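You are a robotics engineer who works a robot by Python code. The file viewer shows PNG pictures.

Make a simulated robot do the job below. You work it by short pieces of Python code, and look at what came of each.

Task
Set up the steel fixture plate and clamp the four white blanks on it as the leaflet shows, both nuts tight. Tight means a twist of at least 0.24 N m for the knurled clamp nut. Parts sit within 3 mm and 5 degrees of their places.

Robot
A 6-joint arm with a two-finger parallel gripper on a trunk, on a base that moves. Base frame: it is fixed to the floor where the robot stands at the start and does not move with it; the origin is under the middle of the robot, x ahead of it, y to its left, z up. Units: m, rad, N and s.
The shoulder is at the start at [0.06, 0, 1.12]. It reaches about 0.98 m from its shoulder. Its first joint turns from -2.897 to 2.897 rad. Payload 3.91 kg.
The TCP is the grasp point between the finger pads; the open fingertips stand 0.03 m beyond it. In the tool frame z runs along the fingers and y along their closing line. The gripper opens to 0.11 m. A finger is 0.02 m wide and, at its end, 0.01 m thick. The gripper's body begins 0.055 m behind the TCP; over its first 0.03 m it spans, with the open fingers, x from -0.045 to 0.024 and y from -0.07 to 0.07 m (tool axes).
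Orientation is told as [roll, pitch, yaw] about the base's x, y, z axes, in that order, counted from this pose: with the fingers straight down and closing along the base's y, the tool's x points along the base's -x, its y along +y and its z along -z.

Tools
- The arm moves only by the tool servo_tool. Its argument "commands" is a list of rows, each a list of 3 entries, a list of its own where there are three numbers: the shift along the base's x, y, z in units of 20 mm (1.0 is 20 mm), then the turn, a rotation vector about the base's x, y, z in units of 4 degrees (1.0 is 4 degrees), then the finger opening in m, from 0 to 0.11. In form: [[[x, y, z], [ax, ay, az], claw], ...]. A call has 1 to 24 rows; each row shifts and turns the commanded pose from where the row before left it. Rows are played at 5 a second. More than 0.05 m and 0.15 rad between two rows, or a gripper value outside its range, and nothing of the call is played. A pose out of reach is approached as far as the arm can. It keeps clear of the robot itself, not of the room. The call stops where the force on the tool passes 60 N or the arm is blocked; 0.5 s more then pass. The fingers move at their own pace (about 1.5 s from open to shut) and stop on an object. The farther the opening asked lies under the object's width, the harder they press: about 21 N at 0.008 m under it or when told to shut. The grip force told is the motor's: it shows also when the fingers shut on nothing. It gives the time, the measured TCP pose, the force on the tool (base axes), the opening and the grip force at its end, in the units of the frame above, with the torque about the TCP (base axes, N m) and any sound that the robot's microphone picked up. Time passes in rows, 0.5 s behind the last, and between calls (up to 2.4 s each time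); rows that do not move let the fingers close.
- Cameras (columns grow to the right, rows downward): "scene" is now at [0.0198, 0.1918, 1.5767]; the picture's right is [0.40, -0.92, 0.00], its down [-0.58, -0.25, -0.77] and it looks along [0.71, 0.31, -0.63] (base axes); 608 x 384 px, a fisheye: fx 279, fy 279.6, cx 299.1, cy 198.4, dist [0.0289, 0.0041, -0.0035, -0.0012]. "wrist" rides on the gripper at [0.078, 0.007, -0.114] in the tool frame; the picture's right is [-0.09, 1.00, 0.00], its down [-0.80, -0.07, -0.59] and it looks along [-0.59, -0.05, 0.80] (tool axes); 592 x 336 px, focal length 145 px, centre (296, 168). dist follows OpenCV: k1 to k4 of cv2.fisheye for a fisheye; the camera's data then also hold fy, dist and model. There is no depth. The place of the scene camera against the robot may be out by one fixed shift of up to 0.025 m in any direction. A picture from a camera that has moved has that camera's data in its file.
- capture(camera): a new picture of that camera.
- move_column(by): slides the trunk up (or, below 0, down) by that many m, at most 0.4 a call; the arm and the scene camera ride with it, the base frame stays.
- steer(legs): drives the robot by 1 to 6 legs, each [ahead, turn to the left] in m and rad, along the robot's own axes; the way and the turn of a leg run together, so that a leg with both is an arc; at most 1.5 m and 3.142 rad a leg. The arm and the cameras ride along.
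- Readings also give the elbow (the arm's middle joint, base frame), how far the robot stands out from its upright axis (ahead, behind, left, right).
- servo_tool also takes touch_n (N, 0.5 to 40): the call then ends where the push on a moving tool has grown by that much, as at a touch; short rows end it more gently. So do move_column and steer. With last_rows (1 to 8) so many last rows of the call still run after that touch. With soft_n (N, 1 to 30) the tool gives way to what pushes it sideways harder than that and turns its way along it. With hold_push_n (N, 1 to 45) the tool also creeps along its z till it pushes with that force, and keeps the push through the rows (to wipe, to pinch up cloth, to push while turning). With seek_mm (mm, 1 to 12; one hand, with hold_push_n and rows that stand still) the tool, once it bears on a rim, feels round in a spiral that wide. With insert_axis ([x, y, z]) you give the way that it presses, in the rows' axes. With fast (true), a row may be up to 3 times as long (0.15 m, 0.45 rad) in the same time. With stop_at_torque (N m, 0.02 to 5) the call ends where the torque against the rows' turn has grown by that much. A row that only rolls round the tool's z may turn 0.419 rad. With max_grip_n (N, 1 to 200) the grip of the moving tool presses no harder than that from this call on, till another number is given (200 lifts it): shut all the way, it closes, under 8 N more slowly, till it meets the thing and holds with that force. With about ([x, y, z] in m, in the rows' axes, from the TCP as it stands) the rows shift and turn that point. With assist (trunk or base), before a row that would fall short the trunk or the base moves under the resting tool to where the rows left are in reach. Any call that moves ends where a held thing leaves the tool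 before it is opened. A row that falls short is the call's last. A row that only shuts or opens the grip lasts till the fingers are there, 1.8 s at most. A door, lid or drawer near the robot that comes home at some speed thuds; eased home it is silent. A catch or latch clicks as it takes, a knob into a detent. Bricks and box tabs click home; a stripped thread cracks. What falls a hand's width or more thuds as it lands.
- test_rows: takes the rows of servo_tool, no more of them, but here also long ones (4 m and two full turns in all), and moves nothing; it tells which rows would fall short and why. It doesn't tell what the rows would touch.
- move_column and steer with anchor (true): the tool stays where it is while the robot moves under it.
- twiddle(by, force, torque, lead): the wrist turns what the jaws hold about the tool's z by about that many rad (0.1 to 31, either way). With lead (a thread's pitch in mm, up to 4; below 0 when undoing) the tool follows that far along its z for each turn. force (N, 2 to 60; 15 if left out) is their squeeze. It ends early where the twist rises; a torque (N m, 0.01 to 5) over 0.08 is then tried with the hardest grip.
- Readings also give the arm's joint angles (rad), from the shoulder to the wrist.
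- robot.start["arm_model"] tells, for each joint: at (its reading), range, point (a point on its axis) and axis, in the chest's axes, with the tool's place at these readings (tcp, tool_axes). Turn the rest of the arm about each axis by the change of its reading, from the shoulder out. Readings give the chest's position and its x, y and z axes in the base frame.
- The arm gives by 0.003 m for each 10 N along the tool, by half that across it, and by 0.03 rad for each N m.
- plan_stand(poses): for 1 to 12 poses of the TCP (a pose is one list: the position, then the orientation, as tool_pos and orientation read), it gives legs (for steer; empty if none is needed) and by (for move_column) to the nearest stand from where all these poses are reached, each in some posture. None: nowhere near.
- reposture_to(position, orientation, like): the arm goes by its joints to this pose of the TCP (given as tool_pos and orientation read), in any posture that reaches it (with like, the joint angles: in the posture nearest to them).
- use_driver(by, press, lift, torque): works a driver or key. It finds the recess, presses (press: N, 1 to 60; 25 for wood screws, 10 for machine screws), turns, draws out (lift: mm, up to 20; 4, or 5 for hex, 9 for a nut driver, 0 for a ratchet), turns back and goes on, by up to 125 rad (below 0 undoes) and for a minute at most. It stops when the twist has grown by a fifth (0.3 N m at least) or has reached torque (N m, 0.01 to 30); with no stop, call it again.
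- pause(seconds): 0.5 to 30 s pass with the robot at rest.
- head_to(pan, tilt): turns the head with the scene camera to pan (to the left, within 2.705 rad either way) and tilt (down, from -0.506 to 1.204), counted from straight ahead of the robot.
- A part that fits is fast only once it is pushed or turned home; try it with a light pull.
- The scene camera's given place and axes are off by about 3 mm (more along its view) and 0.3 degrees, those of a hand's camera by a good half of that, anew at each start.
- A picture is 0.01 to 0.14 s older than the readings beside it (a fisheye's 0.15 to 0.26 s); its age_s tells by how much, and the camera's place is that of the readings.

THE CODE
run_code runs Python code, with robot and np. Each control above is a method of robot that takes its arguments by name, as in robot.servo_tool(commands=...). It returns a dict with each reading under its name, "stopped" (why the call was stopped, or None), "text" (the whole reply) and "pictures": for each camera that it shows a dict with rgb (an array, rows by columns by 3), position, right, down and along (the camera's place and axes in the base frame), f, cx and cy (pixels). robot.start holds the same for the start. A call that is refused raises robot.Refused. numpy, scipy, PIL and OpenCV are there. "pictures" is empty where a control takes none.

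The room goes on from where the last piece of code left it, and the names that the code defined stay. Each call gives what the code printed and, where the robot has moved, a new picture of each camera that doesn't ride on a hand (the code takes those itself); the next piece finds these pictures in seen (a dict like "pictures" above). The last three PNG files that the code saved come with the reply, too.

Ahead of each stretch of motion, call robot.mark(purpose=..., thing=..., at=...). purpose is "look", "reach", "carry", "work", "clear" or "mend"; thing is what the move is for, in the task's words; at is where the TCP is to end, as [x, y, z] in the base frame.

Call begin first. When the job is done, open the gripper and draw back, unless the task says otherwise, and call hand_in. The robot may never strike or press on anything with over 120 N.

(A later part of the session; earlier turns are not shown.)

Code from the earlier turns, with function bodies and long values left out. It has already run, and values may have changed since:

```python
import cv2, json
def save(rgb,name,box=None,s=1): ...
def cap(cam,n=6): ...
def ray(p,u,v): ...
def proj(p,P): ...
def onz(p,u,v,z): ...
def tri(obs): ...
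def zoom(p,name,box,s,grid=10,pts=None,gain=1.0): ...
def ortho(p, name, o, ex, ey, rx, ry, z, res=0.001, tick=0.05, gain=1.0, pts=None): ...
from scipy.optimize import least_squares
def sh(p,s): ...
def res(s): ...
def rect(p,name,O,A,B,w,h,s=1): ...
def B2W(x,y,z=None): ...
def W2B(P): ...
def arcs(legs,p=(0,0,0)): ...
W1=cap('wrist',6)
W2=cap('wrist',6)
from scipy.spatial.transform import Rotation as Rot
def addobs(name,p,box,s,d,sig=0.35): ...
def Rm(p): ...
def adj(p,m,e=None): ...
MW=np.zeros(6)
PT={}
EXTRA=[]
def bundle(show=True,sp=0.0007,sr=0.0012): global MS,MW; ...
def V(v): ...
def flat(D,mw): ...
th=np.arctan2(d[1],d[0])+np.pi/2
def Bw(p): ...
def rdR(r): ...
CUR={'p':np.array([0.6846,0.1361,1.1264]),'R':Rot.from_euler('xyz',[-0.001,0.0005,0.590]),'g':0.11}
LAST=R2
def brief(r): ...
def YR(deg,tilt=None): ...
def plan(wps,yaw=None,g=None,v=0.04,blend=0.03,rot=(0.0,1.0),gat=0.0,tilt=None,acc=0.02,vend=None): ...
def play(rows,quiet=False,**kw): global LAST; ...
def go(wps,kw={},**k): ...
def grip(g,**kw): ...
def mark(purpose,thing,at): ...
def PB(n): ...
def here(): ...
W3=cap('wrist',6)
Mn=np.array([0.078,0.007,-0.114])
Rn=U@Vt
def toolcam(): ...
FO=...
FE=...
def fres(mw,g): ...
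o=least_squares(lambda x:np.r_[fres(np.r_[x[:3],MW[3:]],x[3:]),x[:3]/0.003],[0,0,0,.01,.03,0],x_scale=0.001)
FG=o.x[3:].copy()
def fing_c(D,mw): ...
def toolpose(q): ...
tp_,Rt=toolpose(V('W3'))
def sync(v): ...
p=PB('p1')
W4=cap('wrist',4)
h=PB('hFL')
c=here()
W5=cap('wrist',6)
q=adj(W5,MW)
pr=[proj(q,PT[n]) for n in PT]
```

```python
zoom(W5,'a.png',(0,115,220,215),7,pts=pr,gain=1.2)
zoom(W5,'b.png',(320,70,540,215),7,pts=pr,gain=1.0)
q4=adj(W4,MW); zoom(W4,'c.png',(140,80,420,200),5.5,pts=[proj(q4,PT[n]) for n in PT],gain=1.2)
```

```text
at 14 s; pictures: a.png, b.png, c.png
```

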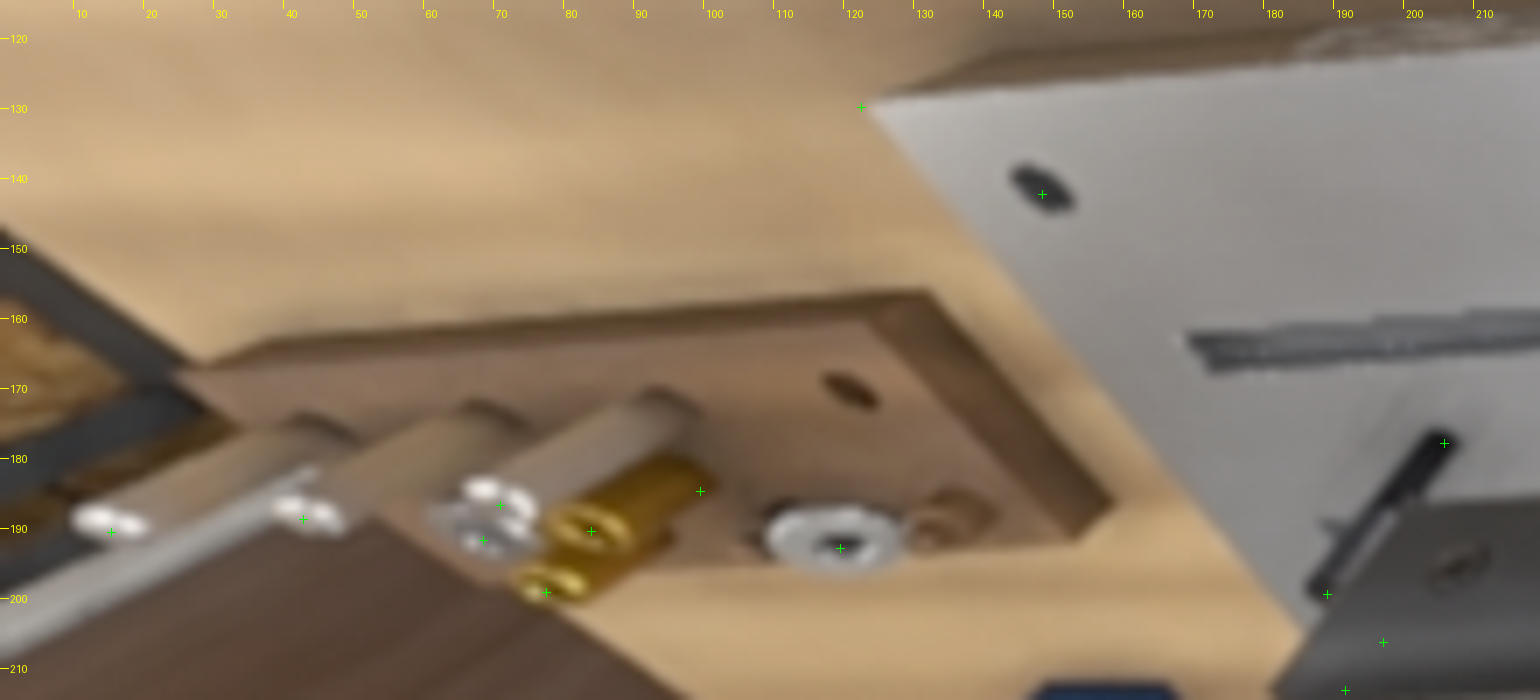

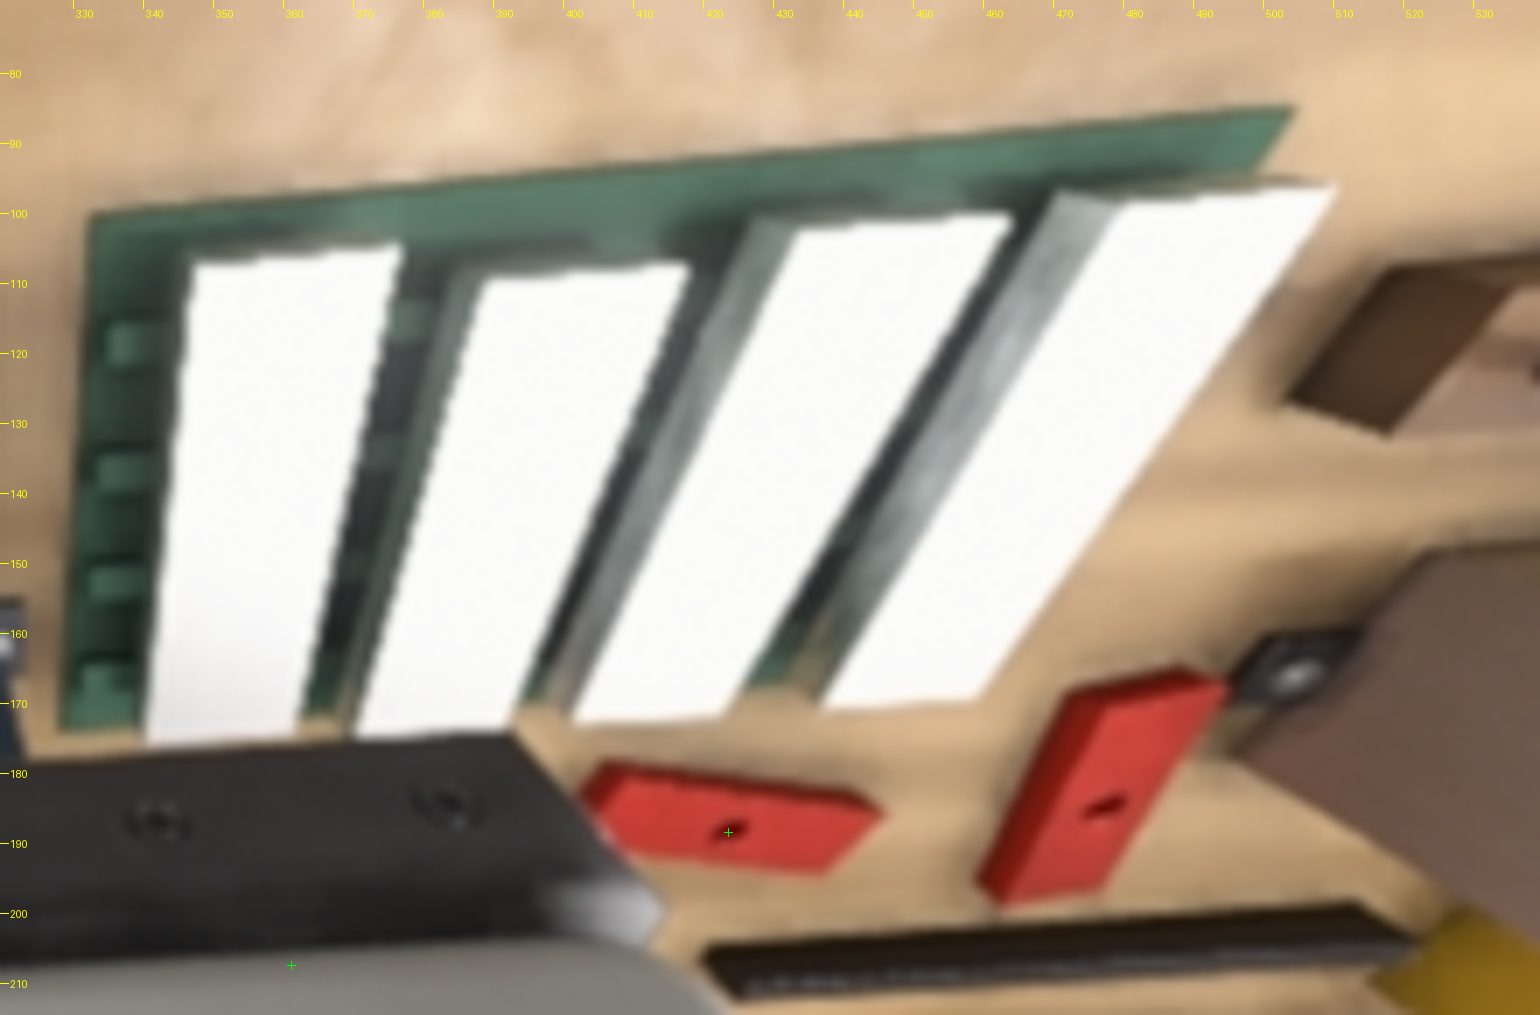

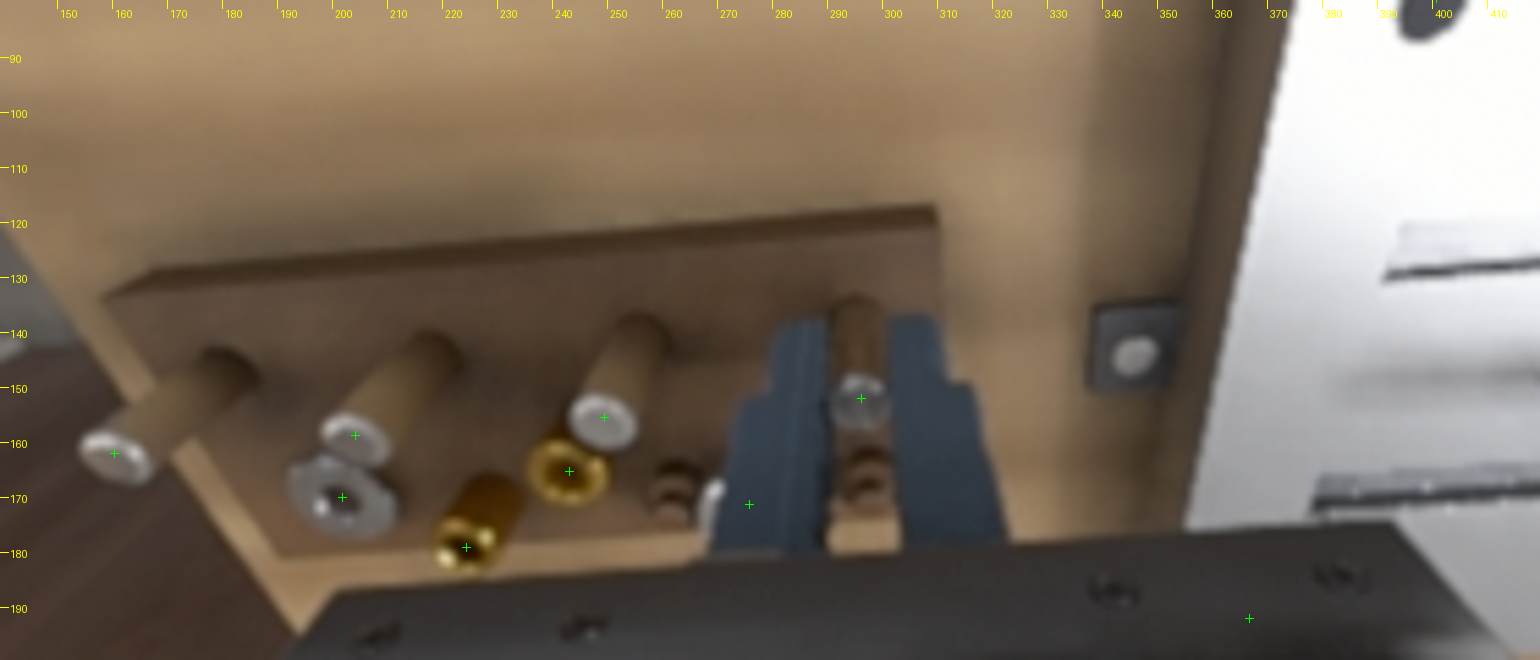

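```python
addobs('W4',W4,(140,80),5.5,dict(p1=(859,402),p2=(603,421),p3=(355,439),p4=(116,457),b1=(567,473),b2=(466,549),w2=(341,498)))
addobs('W5',W5,(0,115),7,dict(hFR=(1043,189),cFR=(866,103),sRb=(1441,440),sRt=(1322,590),w1=(836,541),b1=(589,528),b2=(548,586),p4=(111,525),p3=(305,515),p2=(500,499)),0.45)
addobs('W5',W5,(255,95),12,dict(hFL=(502,420),cFL=(696,213)))
addobs('W5',W5,(320,70),7,dict(st1=(728,831),st2=(1104,807)))
bundle(False)
for n in('hFL','hFR','hBL','hBR','p1','p2','p3','p4','st2'): print(n,np.round(PB(n)*1000,1))
def intool(v,X):
    t,R=toolpose(V(v)); return R.T@(X-t)
pin=intool('W4',PT['p1']); print('pin top in tool',np.round(pin*1000,1))
sync('W4'); sync('W5')
tc=toolcam()
# near silhouette of the pin's lower end
for L in (0.04,0.045,0.05): print(L,proj(tc,pin+[0.006,0,L-0.002]),proj(tc,pin+[0.0045,0,L]))
print('hole in tool',np.round(intool('W5',PT['hFL'])*1000,1))
```

```text
MW [-0.6  2.1 -1.  -2.1  1.3  3.5] +- [0.3 1.1 1.7 2.  1.6 1.7] MS [  5.6 -16.9  -7.6   2.4  -2.7  -2.5] rms 0.47
hFL [ 47.1 537.1 908.1]
hFR [270.8 536.9 908.1]
hBL [ 47.6 687.8 908.1]
hBR [271.3 687.6 908.1]
p1 [373.3 591.8 933.3]
p2 [423.5 591.7 933.3]
p3 [473.5 591.7 933.4]
p4 [523.  591.3 933.7]
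st2 [-315.8  695.3  889.9]
pin top in tool [-0.9 -0.5 17. ]
tool by picture [372.8 590.8 950.3] [-0.02 -0.39  0.27]
tool by picture [ 47.5 534.5 992.6] [ 0.06 -0.2   0.28]
0.04 [295.22386707 132.77985571] [295.33524717 133.26868666]
0.045 [295.22915033 131.20605937] [295.33806571 131.70540353]
0.05 [295.2342083  129.69937561] [295.34076563 130.20791299]
hole in tool [-2.3  0.3 84.5]
at 14 s; pictures: none, as the robot has not moved
```

```python
def alignshift(v,X,held):
    t,R=toolpose(V(v)); H=t+R@held; return W2B(X-H)
tip=pin+[0,0,0.05]
d=alignshift('W5',PT['hFL'],tip); print(np.round(d*1000,1))
c=here()
r=go([c+[d[0],d[1],-0.010],c+[d[0],d[1],d[2]-0.028]],v=0.005,acc=0.005,blend=0.002,kw=dict(touch_n=6))
print('depth mm',(c[2]+d[2]-W2B(r['tool_pos'])[2])*1000)
W6=cap('wrist',4); zoom(W6,'a.png',(255,95,335,175),10)
```

```text
[ -0.8   1.5 -17.5]
t 15.2 stop: stopped in row 6: the force on the tool changed by as much as was asked; the commanded pose now lies on the row's line, as far along as the tool got | tcp B [ 45.6 538.  973.4] cmd [ 45.6 538.  973.4] rpy [ 0.   -0.17  0.31] F(B) [0.1 0.  1.1] T(B) [ 0.03 -0.02  0.  ] w 0.0106 gf 20.8
   > joints allow a turn about the tool's z of: [2.618, -3.316]
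   > stopped in row 6: the force on the tool changed by as much as was asked; the commanded pose now lies on the row's line, as far along as the tool got
depth mm 1.7246364882822496
at 15 s; pictures: scene, a.png
```

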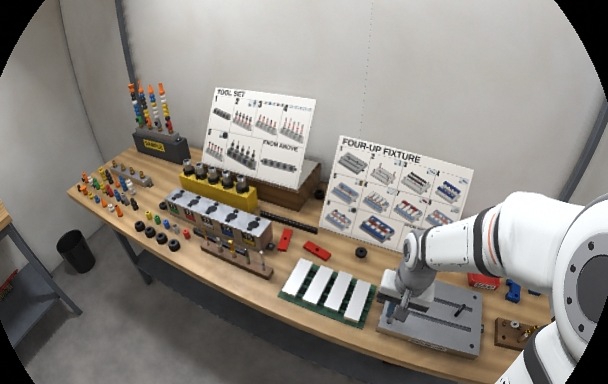

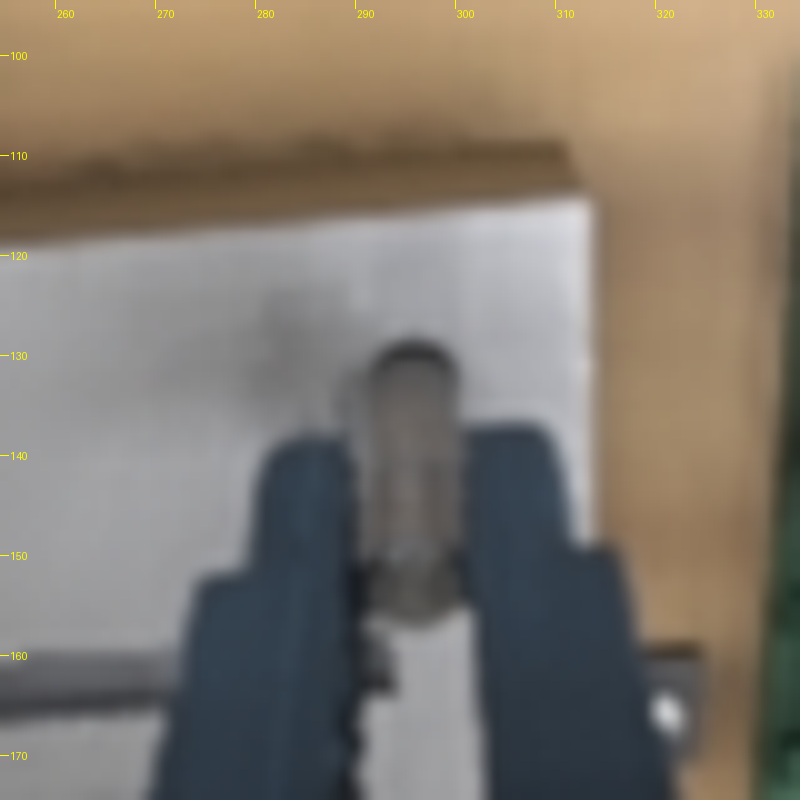

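```python
mark('work','dowel pin 1',[0.047,0.537,0.955])
Z=[[0,0,0],[0,0,0],0.0]
r=play([Z]*2,hold_push_n=12,seek_mm=3)
W7=cap('wrist',4); zoom(W7,'a.png',(255,95,335,175),10)
```

```text
t 23.3 stop: stopped in row 2: it sank and bears again, or is held from two sides; the commanded pose is now the measured one | tcp B [ 45.  534.4 955.9] cmd [ 45.  534.4 955.9] rpy [ 0.   -0.17  0.31] F(B) [-0.   0.7  1.1] T(B) [-0.    0.04  0.02] w 0.0106 gf 21.6
   > mean force: [-0.08, -0.01, 6.54]
   > joints allow a turn about the tool's z of: [2.618, -3.316]
   > the tool went since the first touch: [-0.003, -0.002, -0.0169]
   > stopped in row 2: it sank and bears again, or is held from two sides; the commanded pose is now the measured one
at 23 s; pictures: scene, a.png
```

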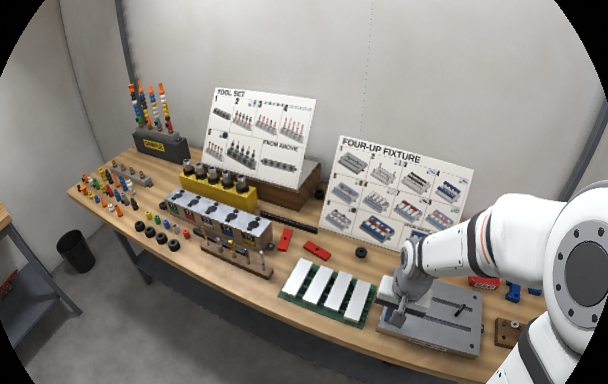

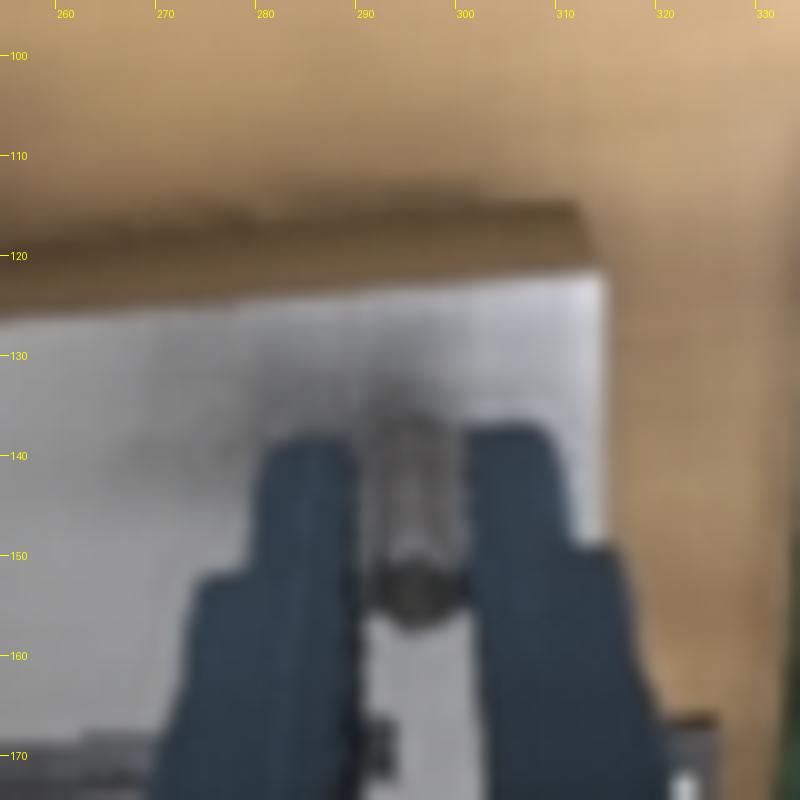

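```python
from scipy.ndimage import map_coordinates, gaussian_filter1d
# mask of the hand in the wrist picture
def handmask(g):
    m=np.zeros((336,592),np.uint8)
    cv2.fillPoly(m,[np.array([[196,182],[396,170],[418,200],[466,258],[464,290],[430,336],[160,336],[139,280],[176,210]],np.int32)],1)
    tc=toolcam()
    for s in(-1,1):
        P=np.array([[x,s*(g/2+y),z] for x in(-.012,.012) for y,z in((-.001,.034),(.013,.034),(.019,.012),(.022,-.05),(-.001,-.05))])
        cv2.fillConvexPoly(m,cv2.convexHull(proj(tc,P).astype(np.int32)),1)
    return m
def seg(a,b,step=0.004,trim=0.004):
    a=np.array(a);b=np.array(b);L=np.linalg.norm(b-a);t=(b-a)/L
    s=np.arange(trim,L-trim+1e-9,step); return a+s[:,None]*t,np.tile(t,(len(s),1))
def circ(c,r,n=14):
    a=np.arange(n)*2*np.pi/n
    return np.array(c)+r*np.c_[np.cos(a),np.sin(a),0*a],np.c_[-np.sin(a),np.cos(a),0*a]
def findedges(q,P,T,mask=None,rng=2.5,minc=8,sign=None,chan=None):
    """returns indices, edge points and normals in the picture"""
    img=q['rgb'].astype(float)
    uv=proj(q,P); t=proj(q,P+T*1e-4)-uv; t/=np.linalg.norm(t,axis=1)[:,None]; n=np.c_[t[:,1],-t[:,0]]
    s=np.arange(-rng-1.5,rng+1.51,0.25); out=[]
    H,Wd=img.shape[:2]; front=(P-np.array(q['position']))@np.array(q['along'])>0.02
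    for i in range(len(P)):
        if not front[i] or not(5<uv[i,0]<Wd-6 and 5<uv[i,1]<H-6): continue
        pts=uv[i]+s[:,None]*n[i]
        if mask is not None and mask[np.clip(pts[:,1].round().astype(int),0,H-1),np.clip(pts[:,0].round().astype(int),0,Wd-1)].any(): continue
        pr=np.mean([np.stack([map_coordinates(img[...,c],[pts[:,1]+k*t[i,1],pts[:,0]+k*t[i,0]],order=1,mode='nearest') for c in range(3)],-1) for k in(-.7,0,.7)],0)
        gr=gaussian_filter1d(pr,2.5,axis=0,order=1,mode='nearest')*4
        g=np.linalg.norm(gr,axis=1)/1.73 if chan is None else gr@np.array(chan)
        if sign is not None: g=g*sign
        j=6+np.argmax(g[6:-6])
        if g[j]<minc or g[j]<g[j-1] or g[j]<g[j+1]: continue
        dj=0.5*(g[j-1]-g[j+1])/(g[j-1]-2*g[j]+g[j+1]-1e-9)
        out.append((i,uv[i]+(s[j]+dj*0.25)*n[i],n[i]))
    if not out: return np.zeros(0,int),np.zeros((0,2)),np.zeros((0,2))
    return np.array([o[0] for o in out]),np.array([o[1] for o in out]),np.array([o[2] for o in out])
PL=dict(c=np.mean([PB(k) for k in('hFL','hFR','hBL','hBR')],0),hx=0.1353,hy=0.0967)
print(PL)
def platemodel(holes=('hFL','hFR','hBL','hBR'),edges='FLRB'):
    c=PL['c']; C={k:Bw(c+[sx*PL['hx'],sy*PL['hy'],0]) for k,sx,sy in(('FL',-1,-1),('FR',1,-1),('BR',1,1),('BL',-1,1))}
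    E={'F':('FL','FR'),'R':('FR','BR'),'B':('BR','BL'),'L':('BL','FL')}
    parts=[seg(C[E[e][0]],C[E[e][1]]) for e in edges]+[circ(PT[h],0.006) for h in holes]
    return np.vstack([p[0] for p in parts]),np.vstack([p[1] for p in parts])
def locate(p,model,g=0.011,name=None,extra_mask=None,sp=0.001,sr=0.0015):
    P,T=model; e=np.zeros(6); mask=handmask(g)
    if extra_mask is not None: mask=mask|extra_mask
    for rng in(3,1.5):
        q=adj(p,MW,e); I,E,N=findedges(q,P,T,mask,rng=rng,chan=(1/3,1/3,1/3),sign=None) if False else findedges(q,P,T,mask,rng=rng)
        f=lambda e: np.r_[np.sum((proj(adj(p,MW,e),P[I])-E)*N,1)/0.5,e/np.array([sp]*3+[sr]*3)]
        o=least_squares(f,e,x_scale=0.001,loss='cauchy',f_scale=1.0); e=o.x
    q=adj(p,MW,e); t,R=toolpose(q)
    print('edges',len(I),'rms px',np.round(np.median(np.abs(o.fun[:-6]))*0.5*1.48,2),'corr',np.round(e*1000,1),'tool',np.round(W2B(t)*1000,1),np.round(np.degrees(Rot.from_matrix(R@np.diag([-1,1,-1])).as_euler('xyz')-[0,0,th]),2))
    if name: zoom(q,name,(0,0,592,230),2.6,50,pts=E)
    return q
for W in(W1,W2,W3,W4): locate(W,platemodel(),g=0.11 if W is W1 or W is W2 else 0.03)
for W in(W5,W6,W7):
    q=locate(W,platemodel(('hFR',)),name='a.png'); t,R=toolpose(q); print('   hole in tool',np.round(R.T@(PT['hFL']-t)*1000,1))
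```

```text
{'c': array([0.15920642, 0.61235164, 0.90809129]), 'hx': 0.1353, 'hy': 0.0967}
edges 277 rms px 0.14 corr [ 0.2  0.1 -1.1 -0.4 -0.1  1. ] tool [ 249.2  650.9 1195.2] [-0.18 -0.02  1.67]
edges 259 rms px 0.15 corr [-0.4 -0.2 -0.3 -0.1  0.6  1.1] tool [ 249.6  651.7 1126.9] [-0.15 -0.01  1.69]
edges 189 rms px 0.16 corr [ 0.7 -0.  -3.   4.   1.   1.6] tool [372.  591.8 989.2] [ 0.04  0.13 -0.11]
edges 153 rms px 0.18 corr [ 0.4  0.1 -1.4  0.7  3.4  1.6] tool [372.7 591.5 948.9] [ 0.11 -0.26  0.36]
edges 112 rms px 0.17 corr [ 0.5 -0.   0.3 -0.4 -0.3  1.7] tool [ 47.7 534.4 992.7] [ 0.05 -0.2   0.34]
   hole in tool [-2.4  0.5 84.7]
edges 114 rms px 0.15 corr [-0.5  0.2  0.8 -0.2 -1.2  1. ] tool [ 47.5 537.9 974. ] [ 0.13 -0.16  0.31]
   hole in tool [ 1.   0.3 65.9]
edges 107 rms px 0.16 corr [-0.3 -0.1  0.2 -0.6 -0.2  1.9] tool [ 47.1 534.6 956.8] [ 0.03 -0.21  0.29]
   hole in tool [-2.3 -0.1 48.7]
at 23 s; pictures: a.png
```

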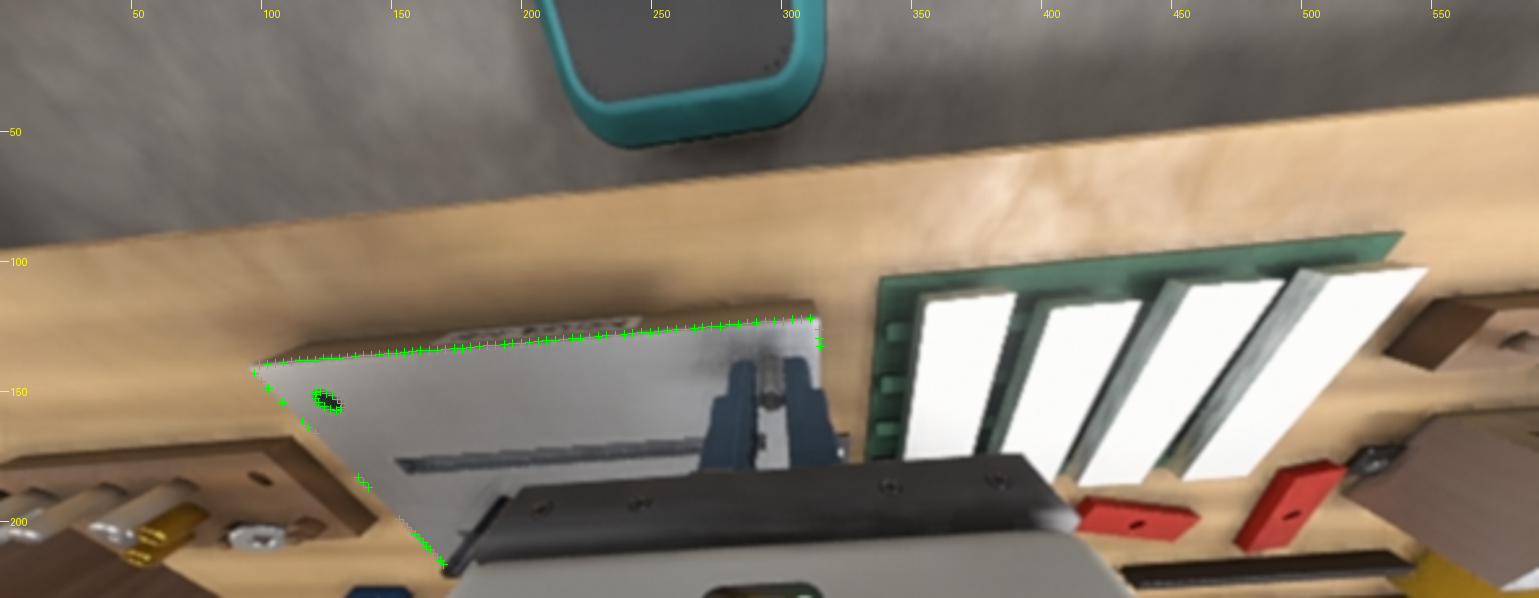

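```python
LOG=[]
def fitcircle(q,X,r,rngs=(3,1.5),mask=None,free_r=False,minc=6,n=20):
    X=np.array(X,float).copy()
    for rng in rngs:
        P,T=circ(X,r,n); I,E,N=findedges(q,P,T,mask,rng=rng,minc=minc)
        if len(I)<5: print('few edges',len(I)); return X,r,E
        U=(P[I]-X)/r
        f=lambda x: np.r_[np.sum((proj(q,X+[x[0],x[1],0]+U*(r+x[2]))-E)*N,1)/0.4,x[2]/(0.002 if free_r else 0.0003)]
        o=least_squares(f,np.zeros(3),x_scale=0.001,loss='cauchy'); X[:2]+=o.x[:2]
        if free_r: r+=o.x[2]
    return X,r,E
def rel(q,X,held=(0,0,0)):
    t,R=toolpose(q); return W2B(X-(t+R@np.array(held,float)))
CUR['p']=Bw([0.0471,0.5346,0.9565])
p=PB('p2'); c=here()
mark('clear','dowel pin 1',[c[0],c[1],1.0])
grip(0.028,quiet=True)
mark('reach','dowel pin 2',[p[0],p[1],p[2]+0.017])
go([[c[0],c[1],1.015],[p[0],p[1],1.015],[p[0],p[1],p[2]+0.040]],blend=0.03,vend=0.012)
W8=cap('wrist',5)
q=locate(W8,platemodel(('hFR',)),g=0.028)
X,rr,E=fitcircle(q,PT['p2'],0.0057); print(np.round(W2B(X)*1000,1),np.round(rel(q,X)*1000,1))
zoom(q,'a.png',(200,100,360,190),8,pts=E,gain=1.2)
```

```text
t 27.1 stop: None | tcp B [420.6 591.4 973.8] cmd [423.5 591.7 973.3] rpy [ 0.   -0.17  0.31] F(B) [-0.1  0.1  0.2] T(B) [ 0.03  0.01 -0.03] w 0.0278 gf 0.1
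   > joints allow a turn about the tool's z of: [3.491, -2.269]
edges 153 rms px 0.11 corr [-0.2  0.9 -2.9  3.   1.2  3. ] tool [421.5 590.9 971.8] [ 0.22 -0.24  0.37]
[422.7 592.  933.3] [  1.2   1.1 -38.5]
at 27 s; pictures: scene, a.png
```

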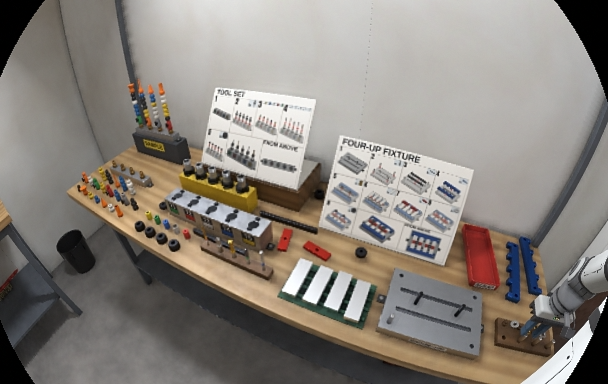

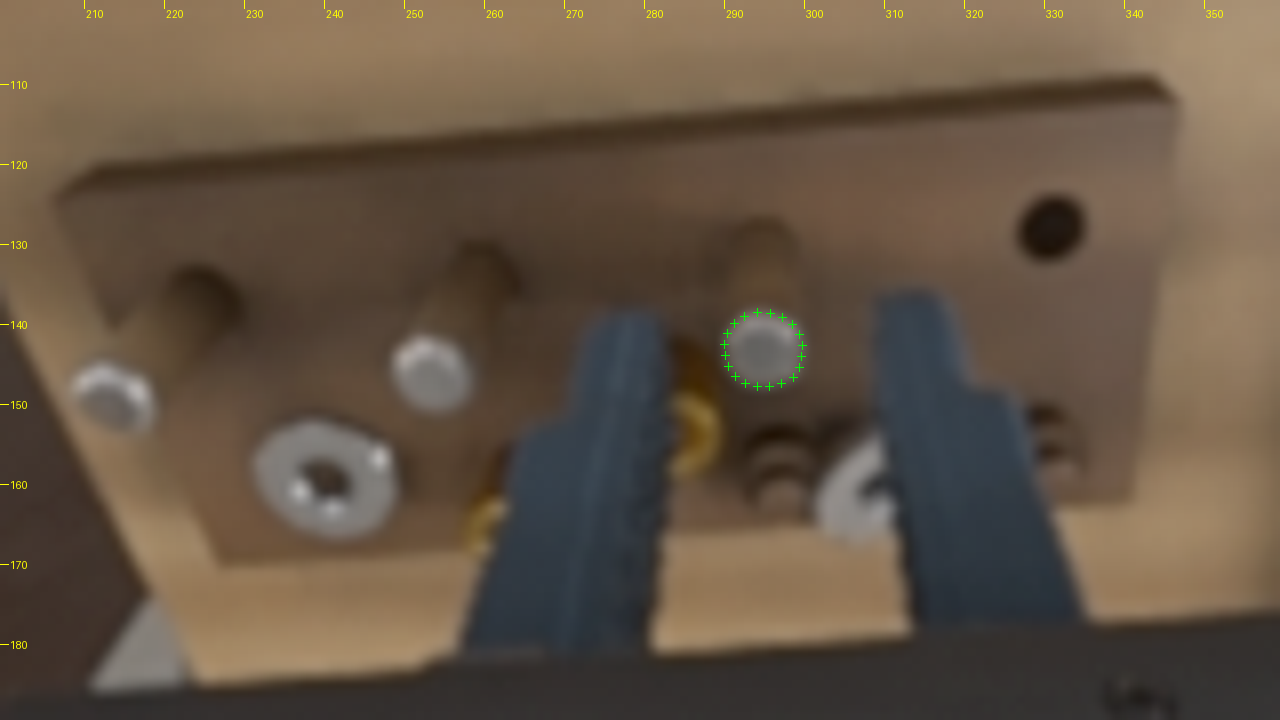

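```python
def findedges2(q,P,T,mask=None,rng=2.5,minc=8):
    I,E,N=findedges(q,P,T,mask,rng,minc)
    g=q['rgb'].astype(float).mean(2)
    if len(I)==0: return I,E,N,np.zeros(0)
    a=map_coordinates(g,[(E+2*N)[:,1],(E+2*N)[:,0]],order=1,mode='nearest'); b=map_coordinates(g,[(E-2*N)[:,1],(E-2*N)[:,0]],order=1,mode='nearest')
    return I,E,N,np.clip((a-b)/100,-1,1)
def locate(p,model,g=0.011,name=None,extra_mask=None,sp=0.0008,sr=0.0012,quiet=False):
    P,T=model; e=np.zeros(7); mask=handmask(g)
    if extra_mask is not None: mask=mask|extra_mask
    for rng in(3,1.5):
        q=adj(p,MW,e); I,E,N,Sg=findedges2(q,P,T,mask,rng=rng)
        f=lambda e: np.r_[(np.sum((proj(adj(p,MW,e),P[I])-E)*N,1)-Sg*e[6]*1000)/0.7,e/np.array([sp]*3+[sr]*3+[0.0004])]
        o=least_squares(f,e,x_scale=0.001,loss=lambda z: np.array([np.where(np.arange(len(z))<len(I),np.log1p(z*2)/2,z),np.where(np.arange(len(z))<len(I),1/(1+2*z),1),np.where(np.arange(len(z))<len(I),-2/(1+2*z)**2,0)])); e=o.x
    q=adj(p,MW,e); t,R=toolpose(q)
    if not quiet: print('edges',len(I),'rms px',np.round(np.median(np.abs(o.fun[:-7]))*0.7*1.48,2),'corr',np.round(e*1000,1),'tool',np.round(W2B(t)*1000,1),np.round(np.degrees(Rot.from_matrix(R@np.diag([-1,1,-1])).as_euler('xyz')-[0,0,th]),2))
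    if name: zoom(q,name,(0,0,592,230),2.6,50,pts=E)
    return q
for W in(W1,W2,W3,W4,W8): q=locate(W,platemodel(('hFR','hBR','hBL')),g=0.11 if W is W1 or W is W2 else 0.03)
X,rr,E=fitcircle(q,PT['p2'],0.0057); d=rel(q,X); print(np.round(W2B(X)*1000,1),np.round(d*1000,1))
c=here()
go([c+[d[0],d[1],-0.012],c+[d[0],d[1],d[2]+0.017]],v=0.012,acc=0.01,blend=0.004)
grip(0.0)
W9=cap('wrist',5); q9=locate(W9,platemodel(('hFR',)))
t,R=toolpose(q9); print('pin in tool',np.round(R.T@(X-t)*1000,1))
zoom(W9,'a.png',(255,95,335,175),10,gain=1.3)
```

```text
edges 264 rms px 0.13 corr [ 0.2 -0.3  0.3 -0.2 -0.1  0.5  0.3] tool [ 249.5  650.7 1196.7] [-0.17 -0.03  1.64]
edges 247 rms px 0.14 corr [-0.4 -0.5  0.7  0.1  0.5  0.7  0.3] tool [ 249.8  651.5 1128. ] [-0.14 -0.02  1.67]
edges 188 rms px 0.23 corr [ 0.6 -0.3 -0.8  0.   0.5  0.7  0.3] tool [372.7 591.5 991.3] [-0.17  0.23 -0.17]
edges 154 rms px 0.23 corr [-0.1 -0.3 -0.8 -0.   0.8  0.9  0.2] tool [373.1 591.1 949.6] [-0.01 -0.36  0.32]
edges 165 rms px 0.22 corr [-0.2  0.2 -1.2  0.2  0.9  1.4  0.3] tool [422.5 590.3 973.4] [ 0.08 -0.16  0.28]
[423.9 592.2 933.3] [  1.4   1.9 -40.1]
t 28.1 stop: None | tcp B [423.1 593.9 949.7] cmd [424.9 593.6 950.1] rpy [ 0.   -0.17  0.31] F(B) [-0.2 -0.1  0.1] T(B) [0.03 0.01 0.01] w 0.0278 gf 0.1
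   > joints allow a turn about the tool's z of: [3.491, -2.269]
t 28.8 stop: None | tcp B [423.1 594.1 949.3] cmd [424.9 593.6 950.1] rpy [ 0.   -0.17  0.31] F(B) [ 0.3 -0.3 -0.9] T(B) [ 0.    0.   -0.02] w 0.0108 gf 20.9
   > mean force: [-0.03, 0.08, 0.03]
   > joints allow a turn about the tool's z of: [3.491, -2.269]
edges 132 rms px 0.16 corr [ 1.  -0.8 -1.5 -0.9 -0.2  0.3  0.1] tool [423.4 593.1 949.5] [ 0.11 -0.21  0.26]
pin in tool [ 0.9 -0.5 16.2]
at 29 s; pictures: scene, a.png
```

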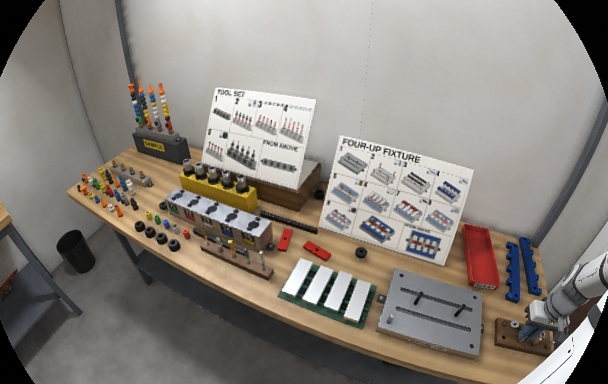

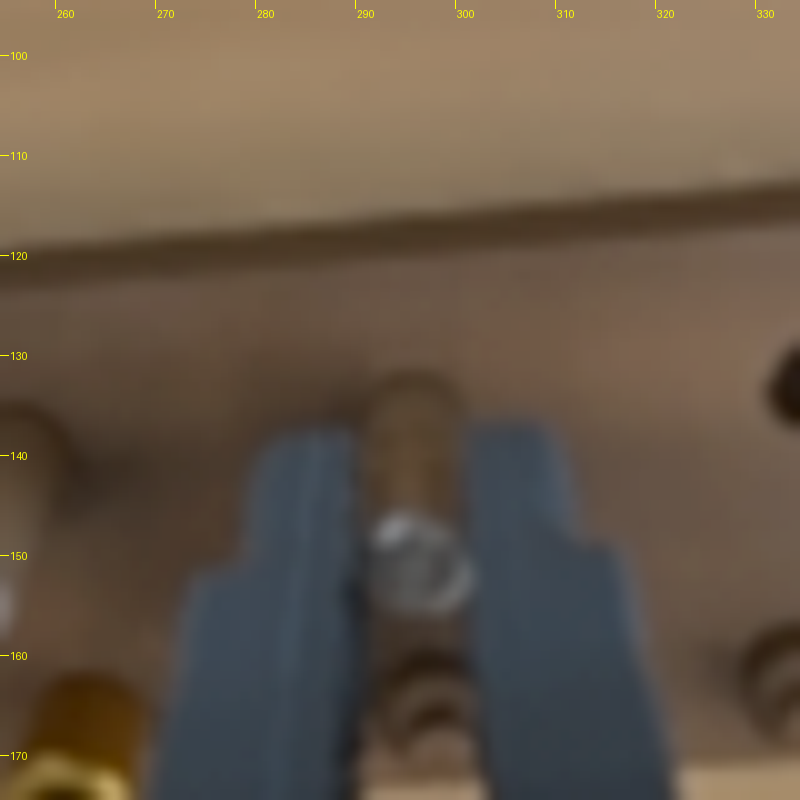

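```python
pin=R.T@(X-t); pin[1]=-0.0002; tip=pin+[0,0,0.05]
def tcp_for(X,held,yaw=0):
    Rt=YR(yaw).as_matrix()@np.diag([-1,1,-1]); return W2B(X-Rt@np.array(held))
h=tcp_for(PT['hBL'],tip); c=here()
mark('carry','dowel pin 2',h-[0,0,0.018])
go([[c[0],c[1],1.012],[0.30,h[1]-0.005,1.012],[h[0],h[1],1.012],h+[0,0,0.006]],blend=0.03,vend=0.010)
def pincheck(hole,holes,name='a.png'):
    W=cap('wrist',5); q=locate(W,platemodel(holes),name='b.png')
    d=rel(q,PT[hole],tip); print('shift needed',np.round(d*1000,1))
    t,R=toolpose(q)
    zoom(q,name,(270,110,320,165),16,pts=list(proj(q,circ(PT[hole],0.006,12)[0]))+[proj(q,t+R@pin)])
    return q,d
q10,d=pincheck('hBL',('hFR','hBR'))
```

```text
t 32.2 stop: None | tcp B [ 43.9 688.3 979.5] cmd [ 47.4 688.7 980.3] rpy [ 0.   -0.17  0.31] F(B) [ 0.9 -0.6 -1.1] T(B) [-0.01 -0.01 -0.01] w 0.0104 gf 21.3
   > joints allow a turn about the tool's z of: [2.793, -3.142]
edges 81 rms px 0.13 corr [ 0.4  0.2  1.3 -0.7 -0.3  0.6  0.2] tool [ 46.5 688.  979.6] [-0.01 -0.06  0.28]
shift needed [ 0.9  0.6 -5.3]
at 32 s; pictures: scene, b.png, a.png
```

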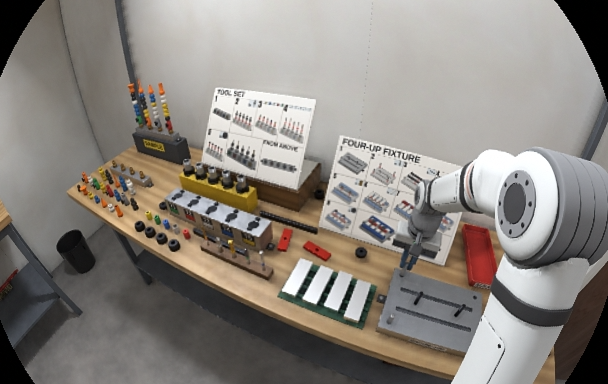

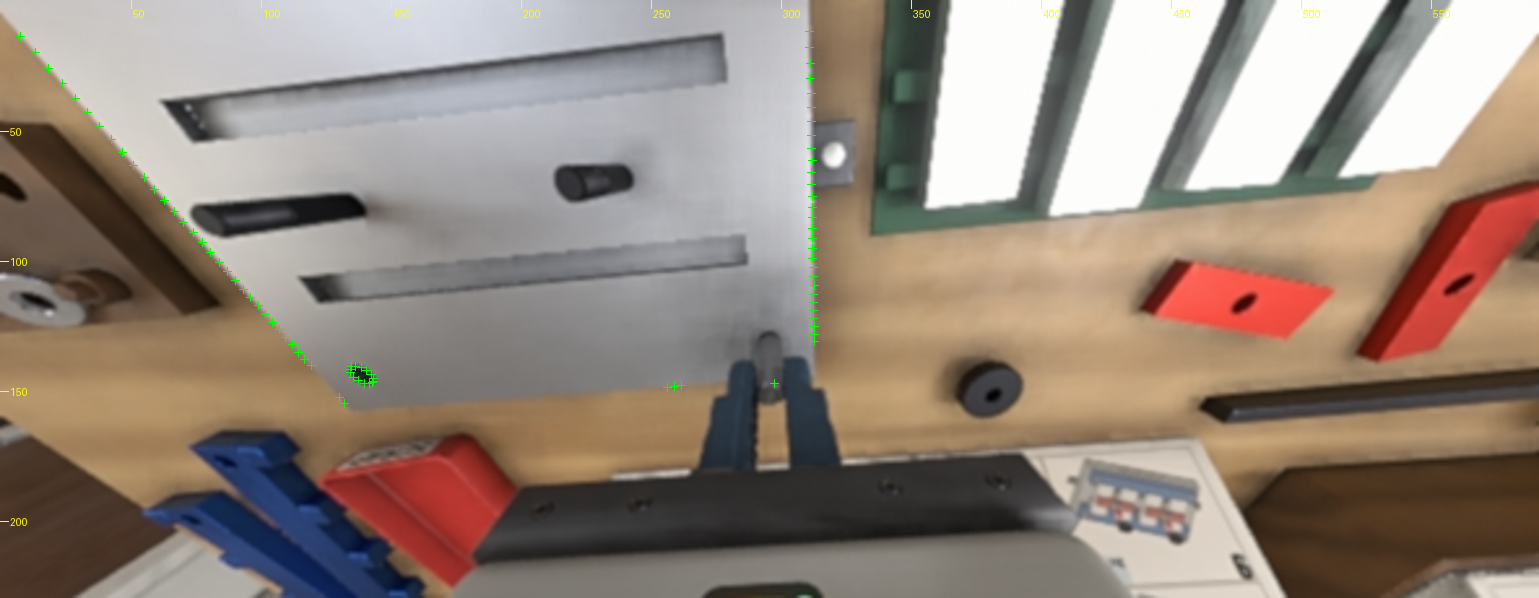

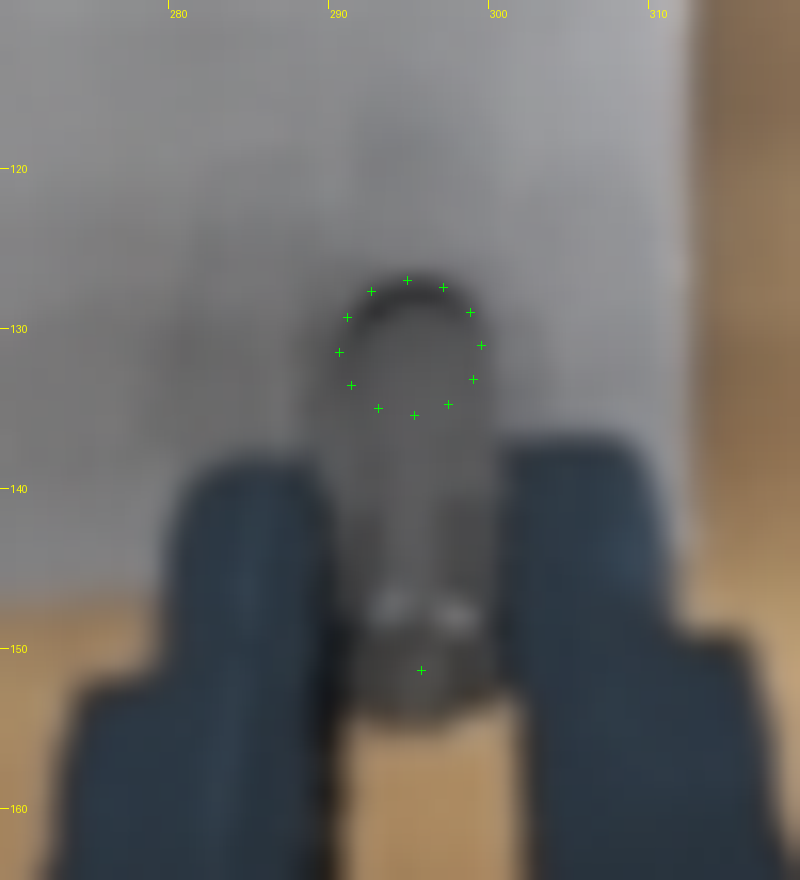

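```python
c=here()
r=go([c+[0.0006,-0.0003,-0.003],c+[0.0006,-0.0003,d[2]-0.022]],v=0.004,acc=0.004,blend=0.001,kw=dict(touch_n=7))
q11,d=pincheck('hBL',('hFR','hBR'))
```

```text
t 34.4 stop: stopped in row 8: the force on the tool changed by as much as was asked; the commanded pose now lies on the row's line, as far along as the tool got | tcp B [ 45.3 687.9 957.2] cmd [ 45.3 687.9 957.2] rpy [ 0.   -0.23  0.31] F(B) [-1.1  0.6  1.6] T(B) [ 0.08 -0.01 -0.02] w 0.0104 gf 20.7
   > joints allow a turn about the tool's z of: [2.793, -3.142]
   > stopped in row 8: the force on the tool changed by as much as was asked; the commanded pose now lies on the row's line, as far along as the tool got
edges 68 rms px 0.18 corr [-0.3  0.   0.3 -0.4  0.1  0.4  0.2] tool [ 47.5 687.9 958.9] [ 0.15 -0.21  0.3 ]
shift needed [ 0.1  0.5 15.3]
at 34 s; pictures: scene, b.png, a.png
```

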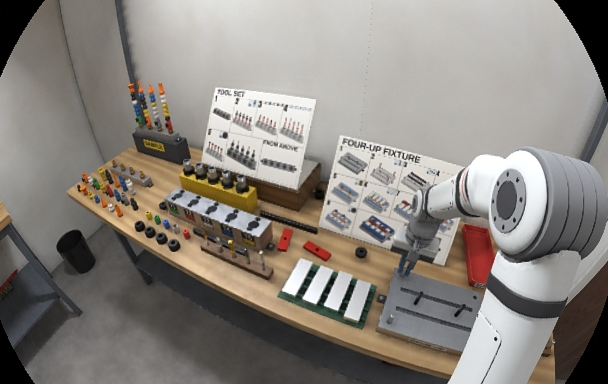

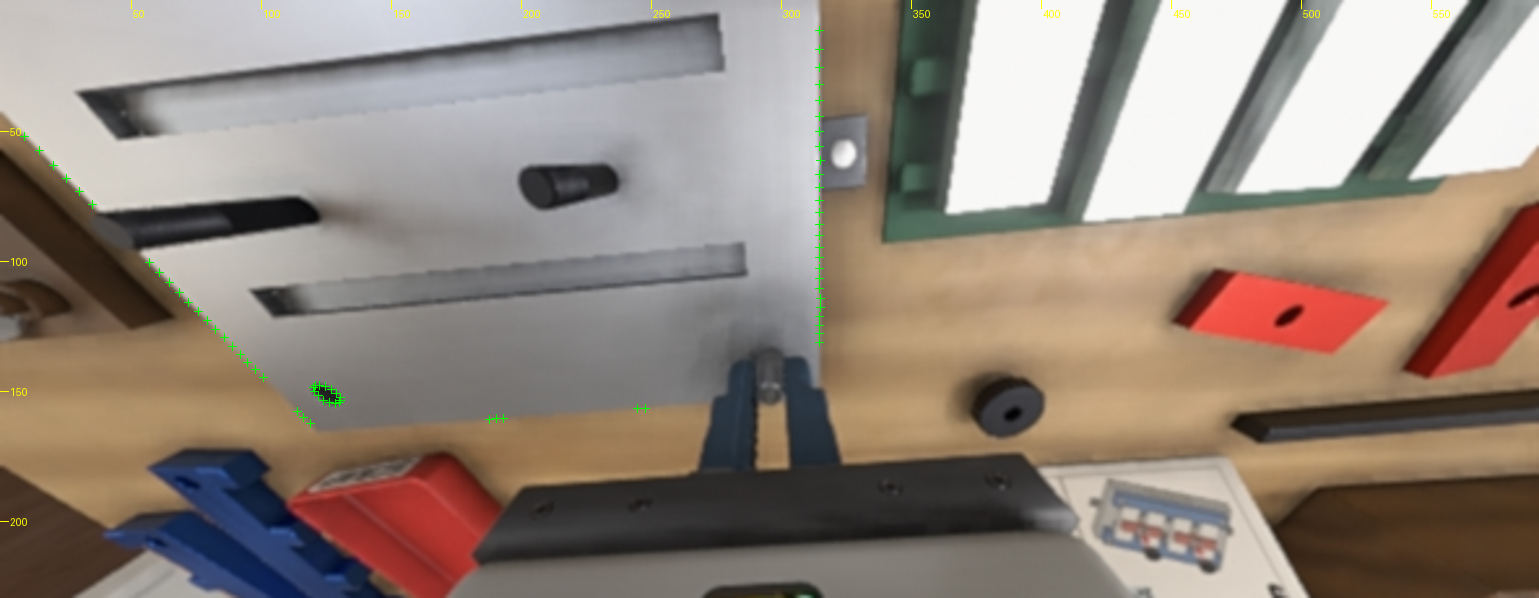

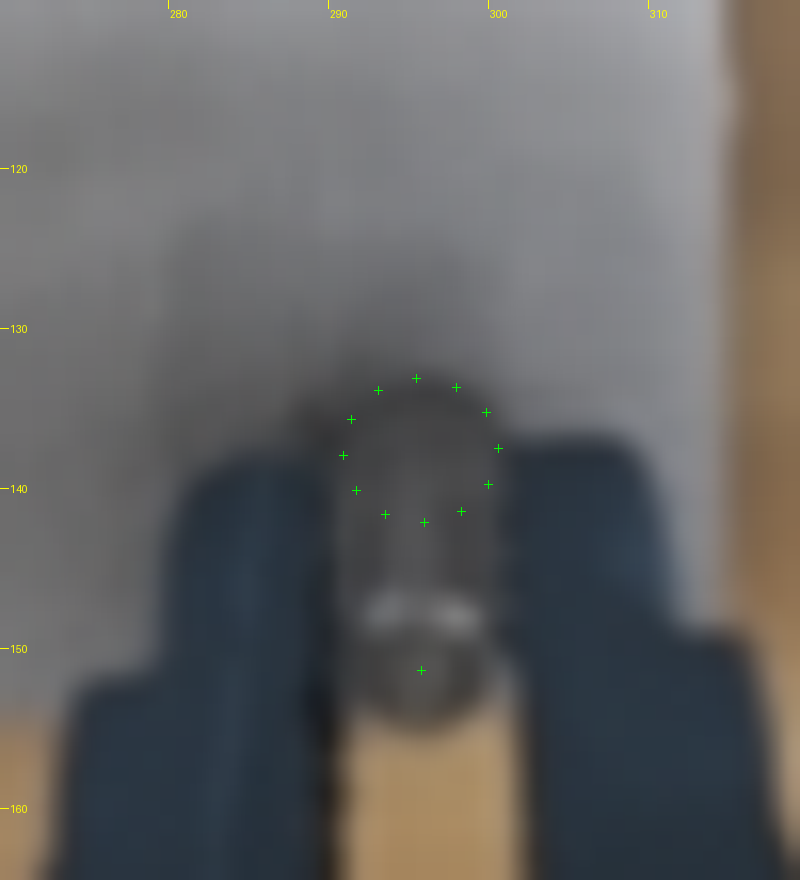

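```python
mark('work','dowel pin 2',[0.047,0.688,0.956])
r=play([Z]*6,hold_push_n=20)
q12,d=pincheck('hBL',('hFR','hBR'))
```

```text
t 35.9 stop: None | tcp B [ 46.4 688.2 953.8] cmd [ 46.4 688.2 953.8] rpy [ 0.17 -0.46  0.14] F(B) [-0.5  0.1 15.7] T(B) [-0.02  0.01 -0.01] w 0.0104 gf 20.9
   > mean force: [-0.3, 0.49, 12.84]
   > joints allow a turn about the tool's z of: [2.793, -3.142]
edges 74 rms px 0.15 corr [-0.3  0.2  0.7 -0.3 -0.   0.1  0.2] tool [ 47.5 688.2 953.7] [ 0.15 -0.54  0.2 ]
shift needed [ 0.1 -0.1 20.6]
at 36 s; pictures: scene, b.png, a.png
```

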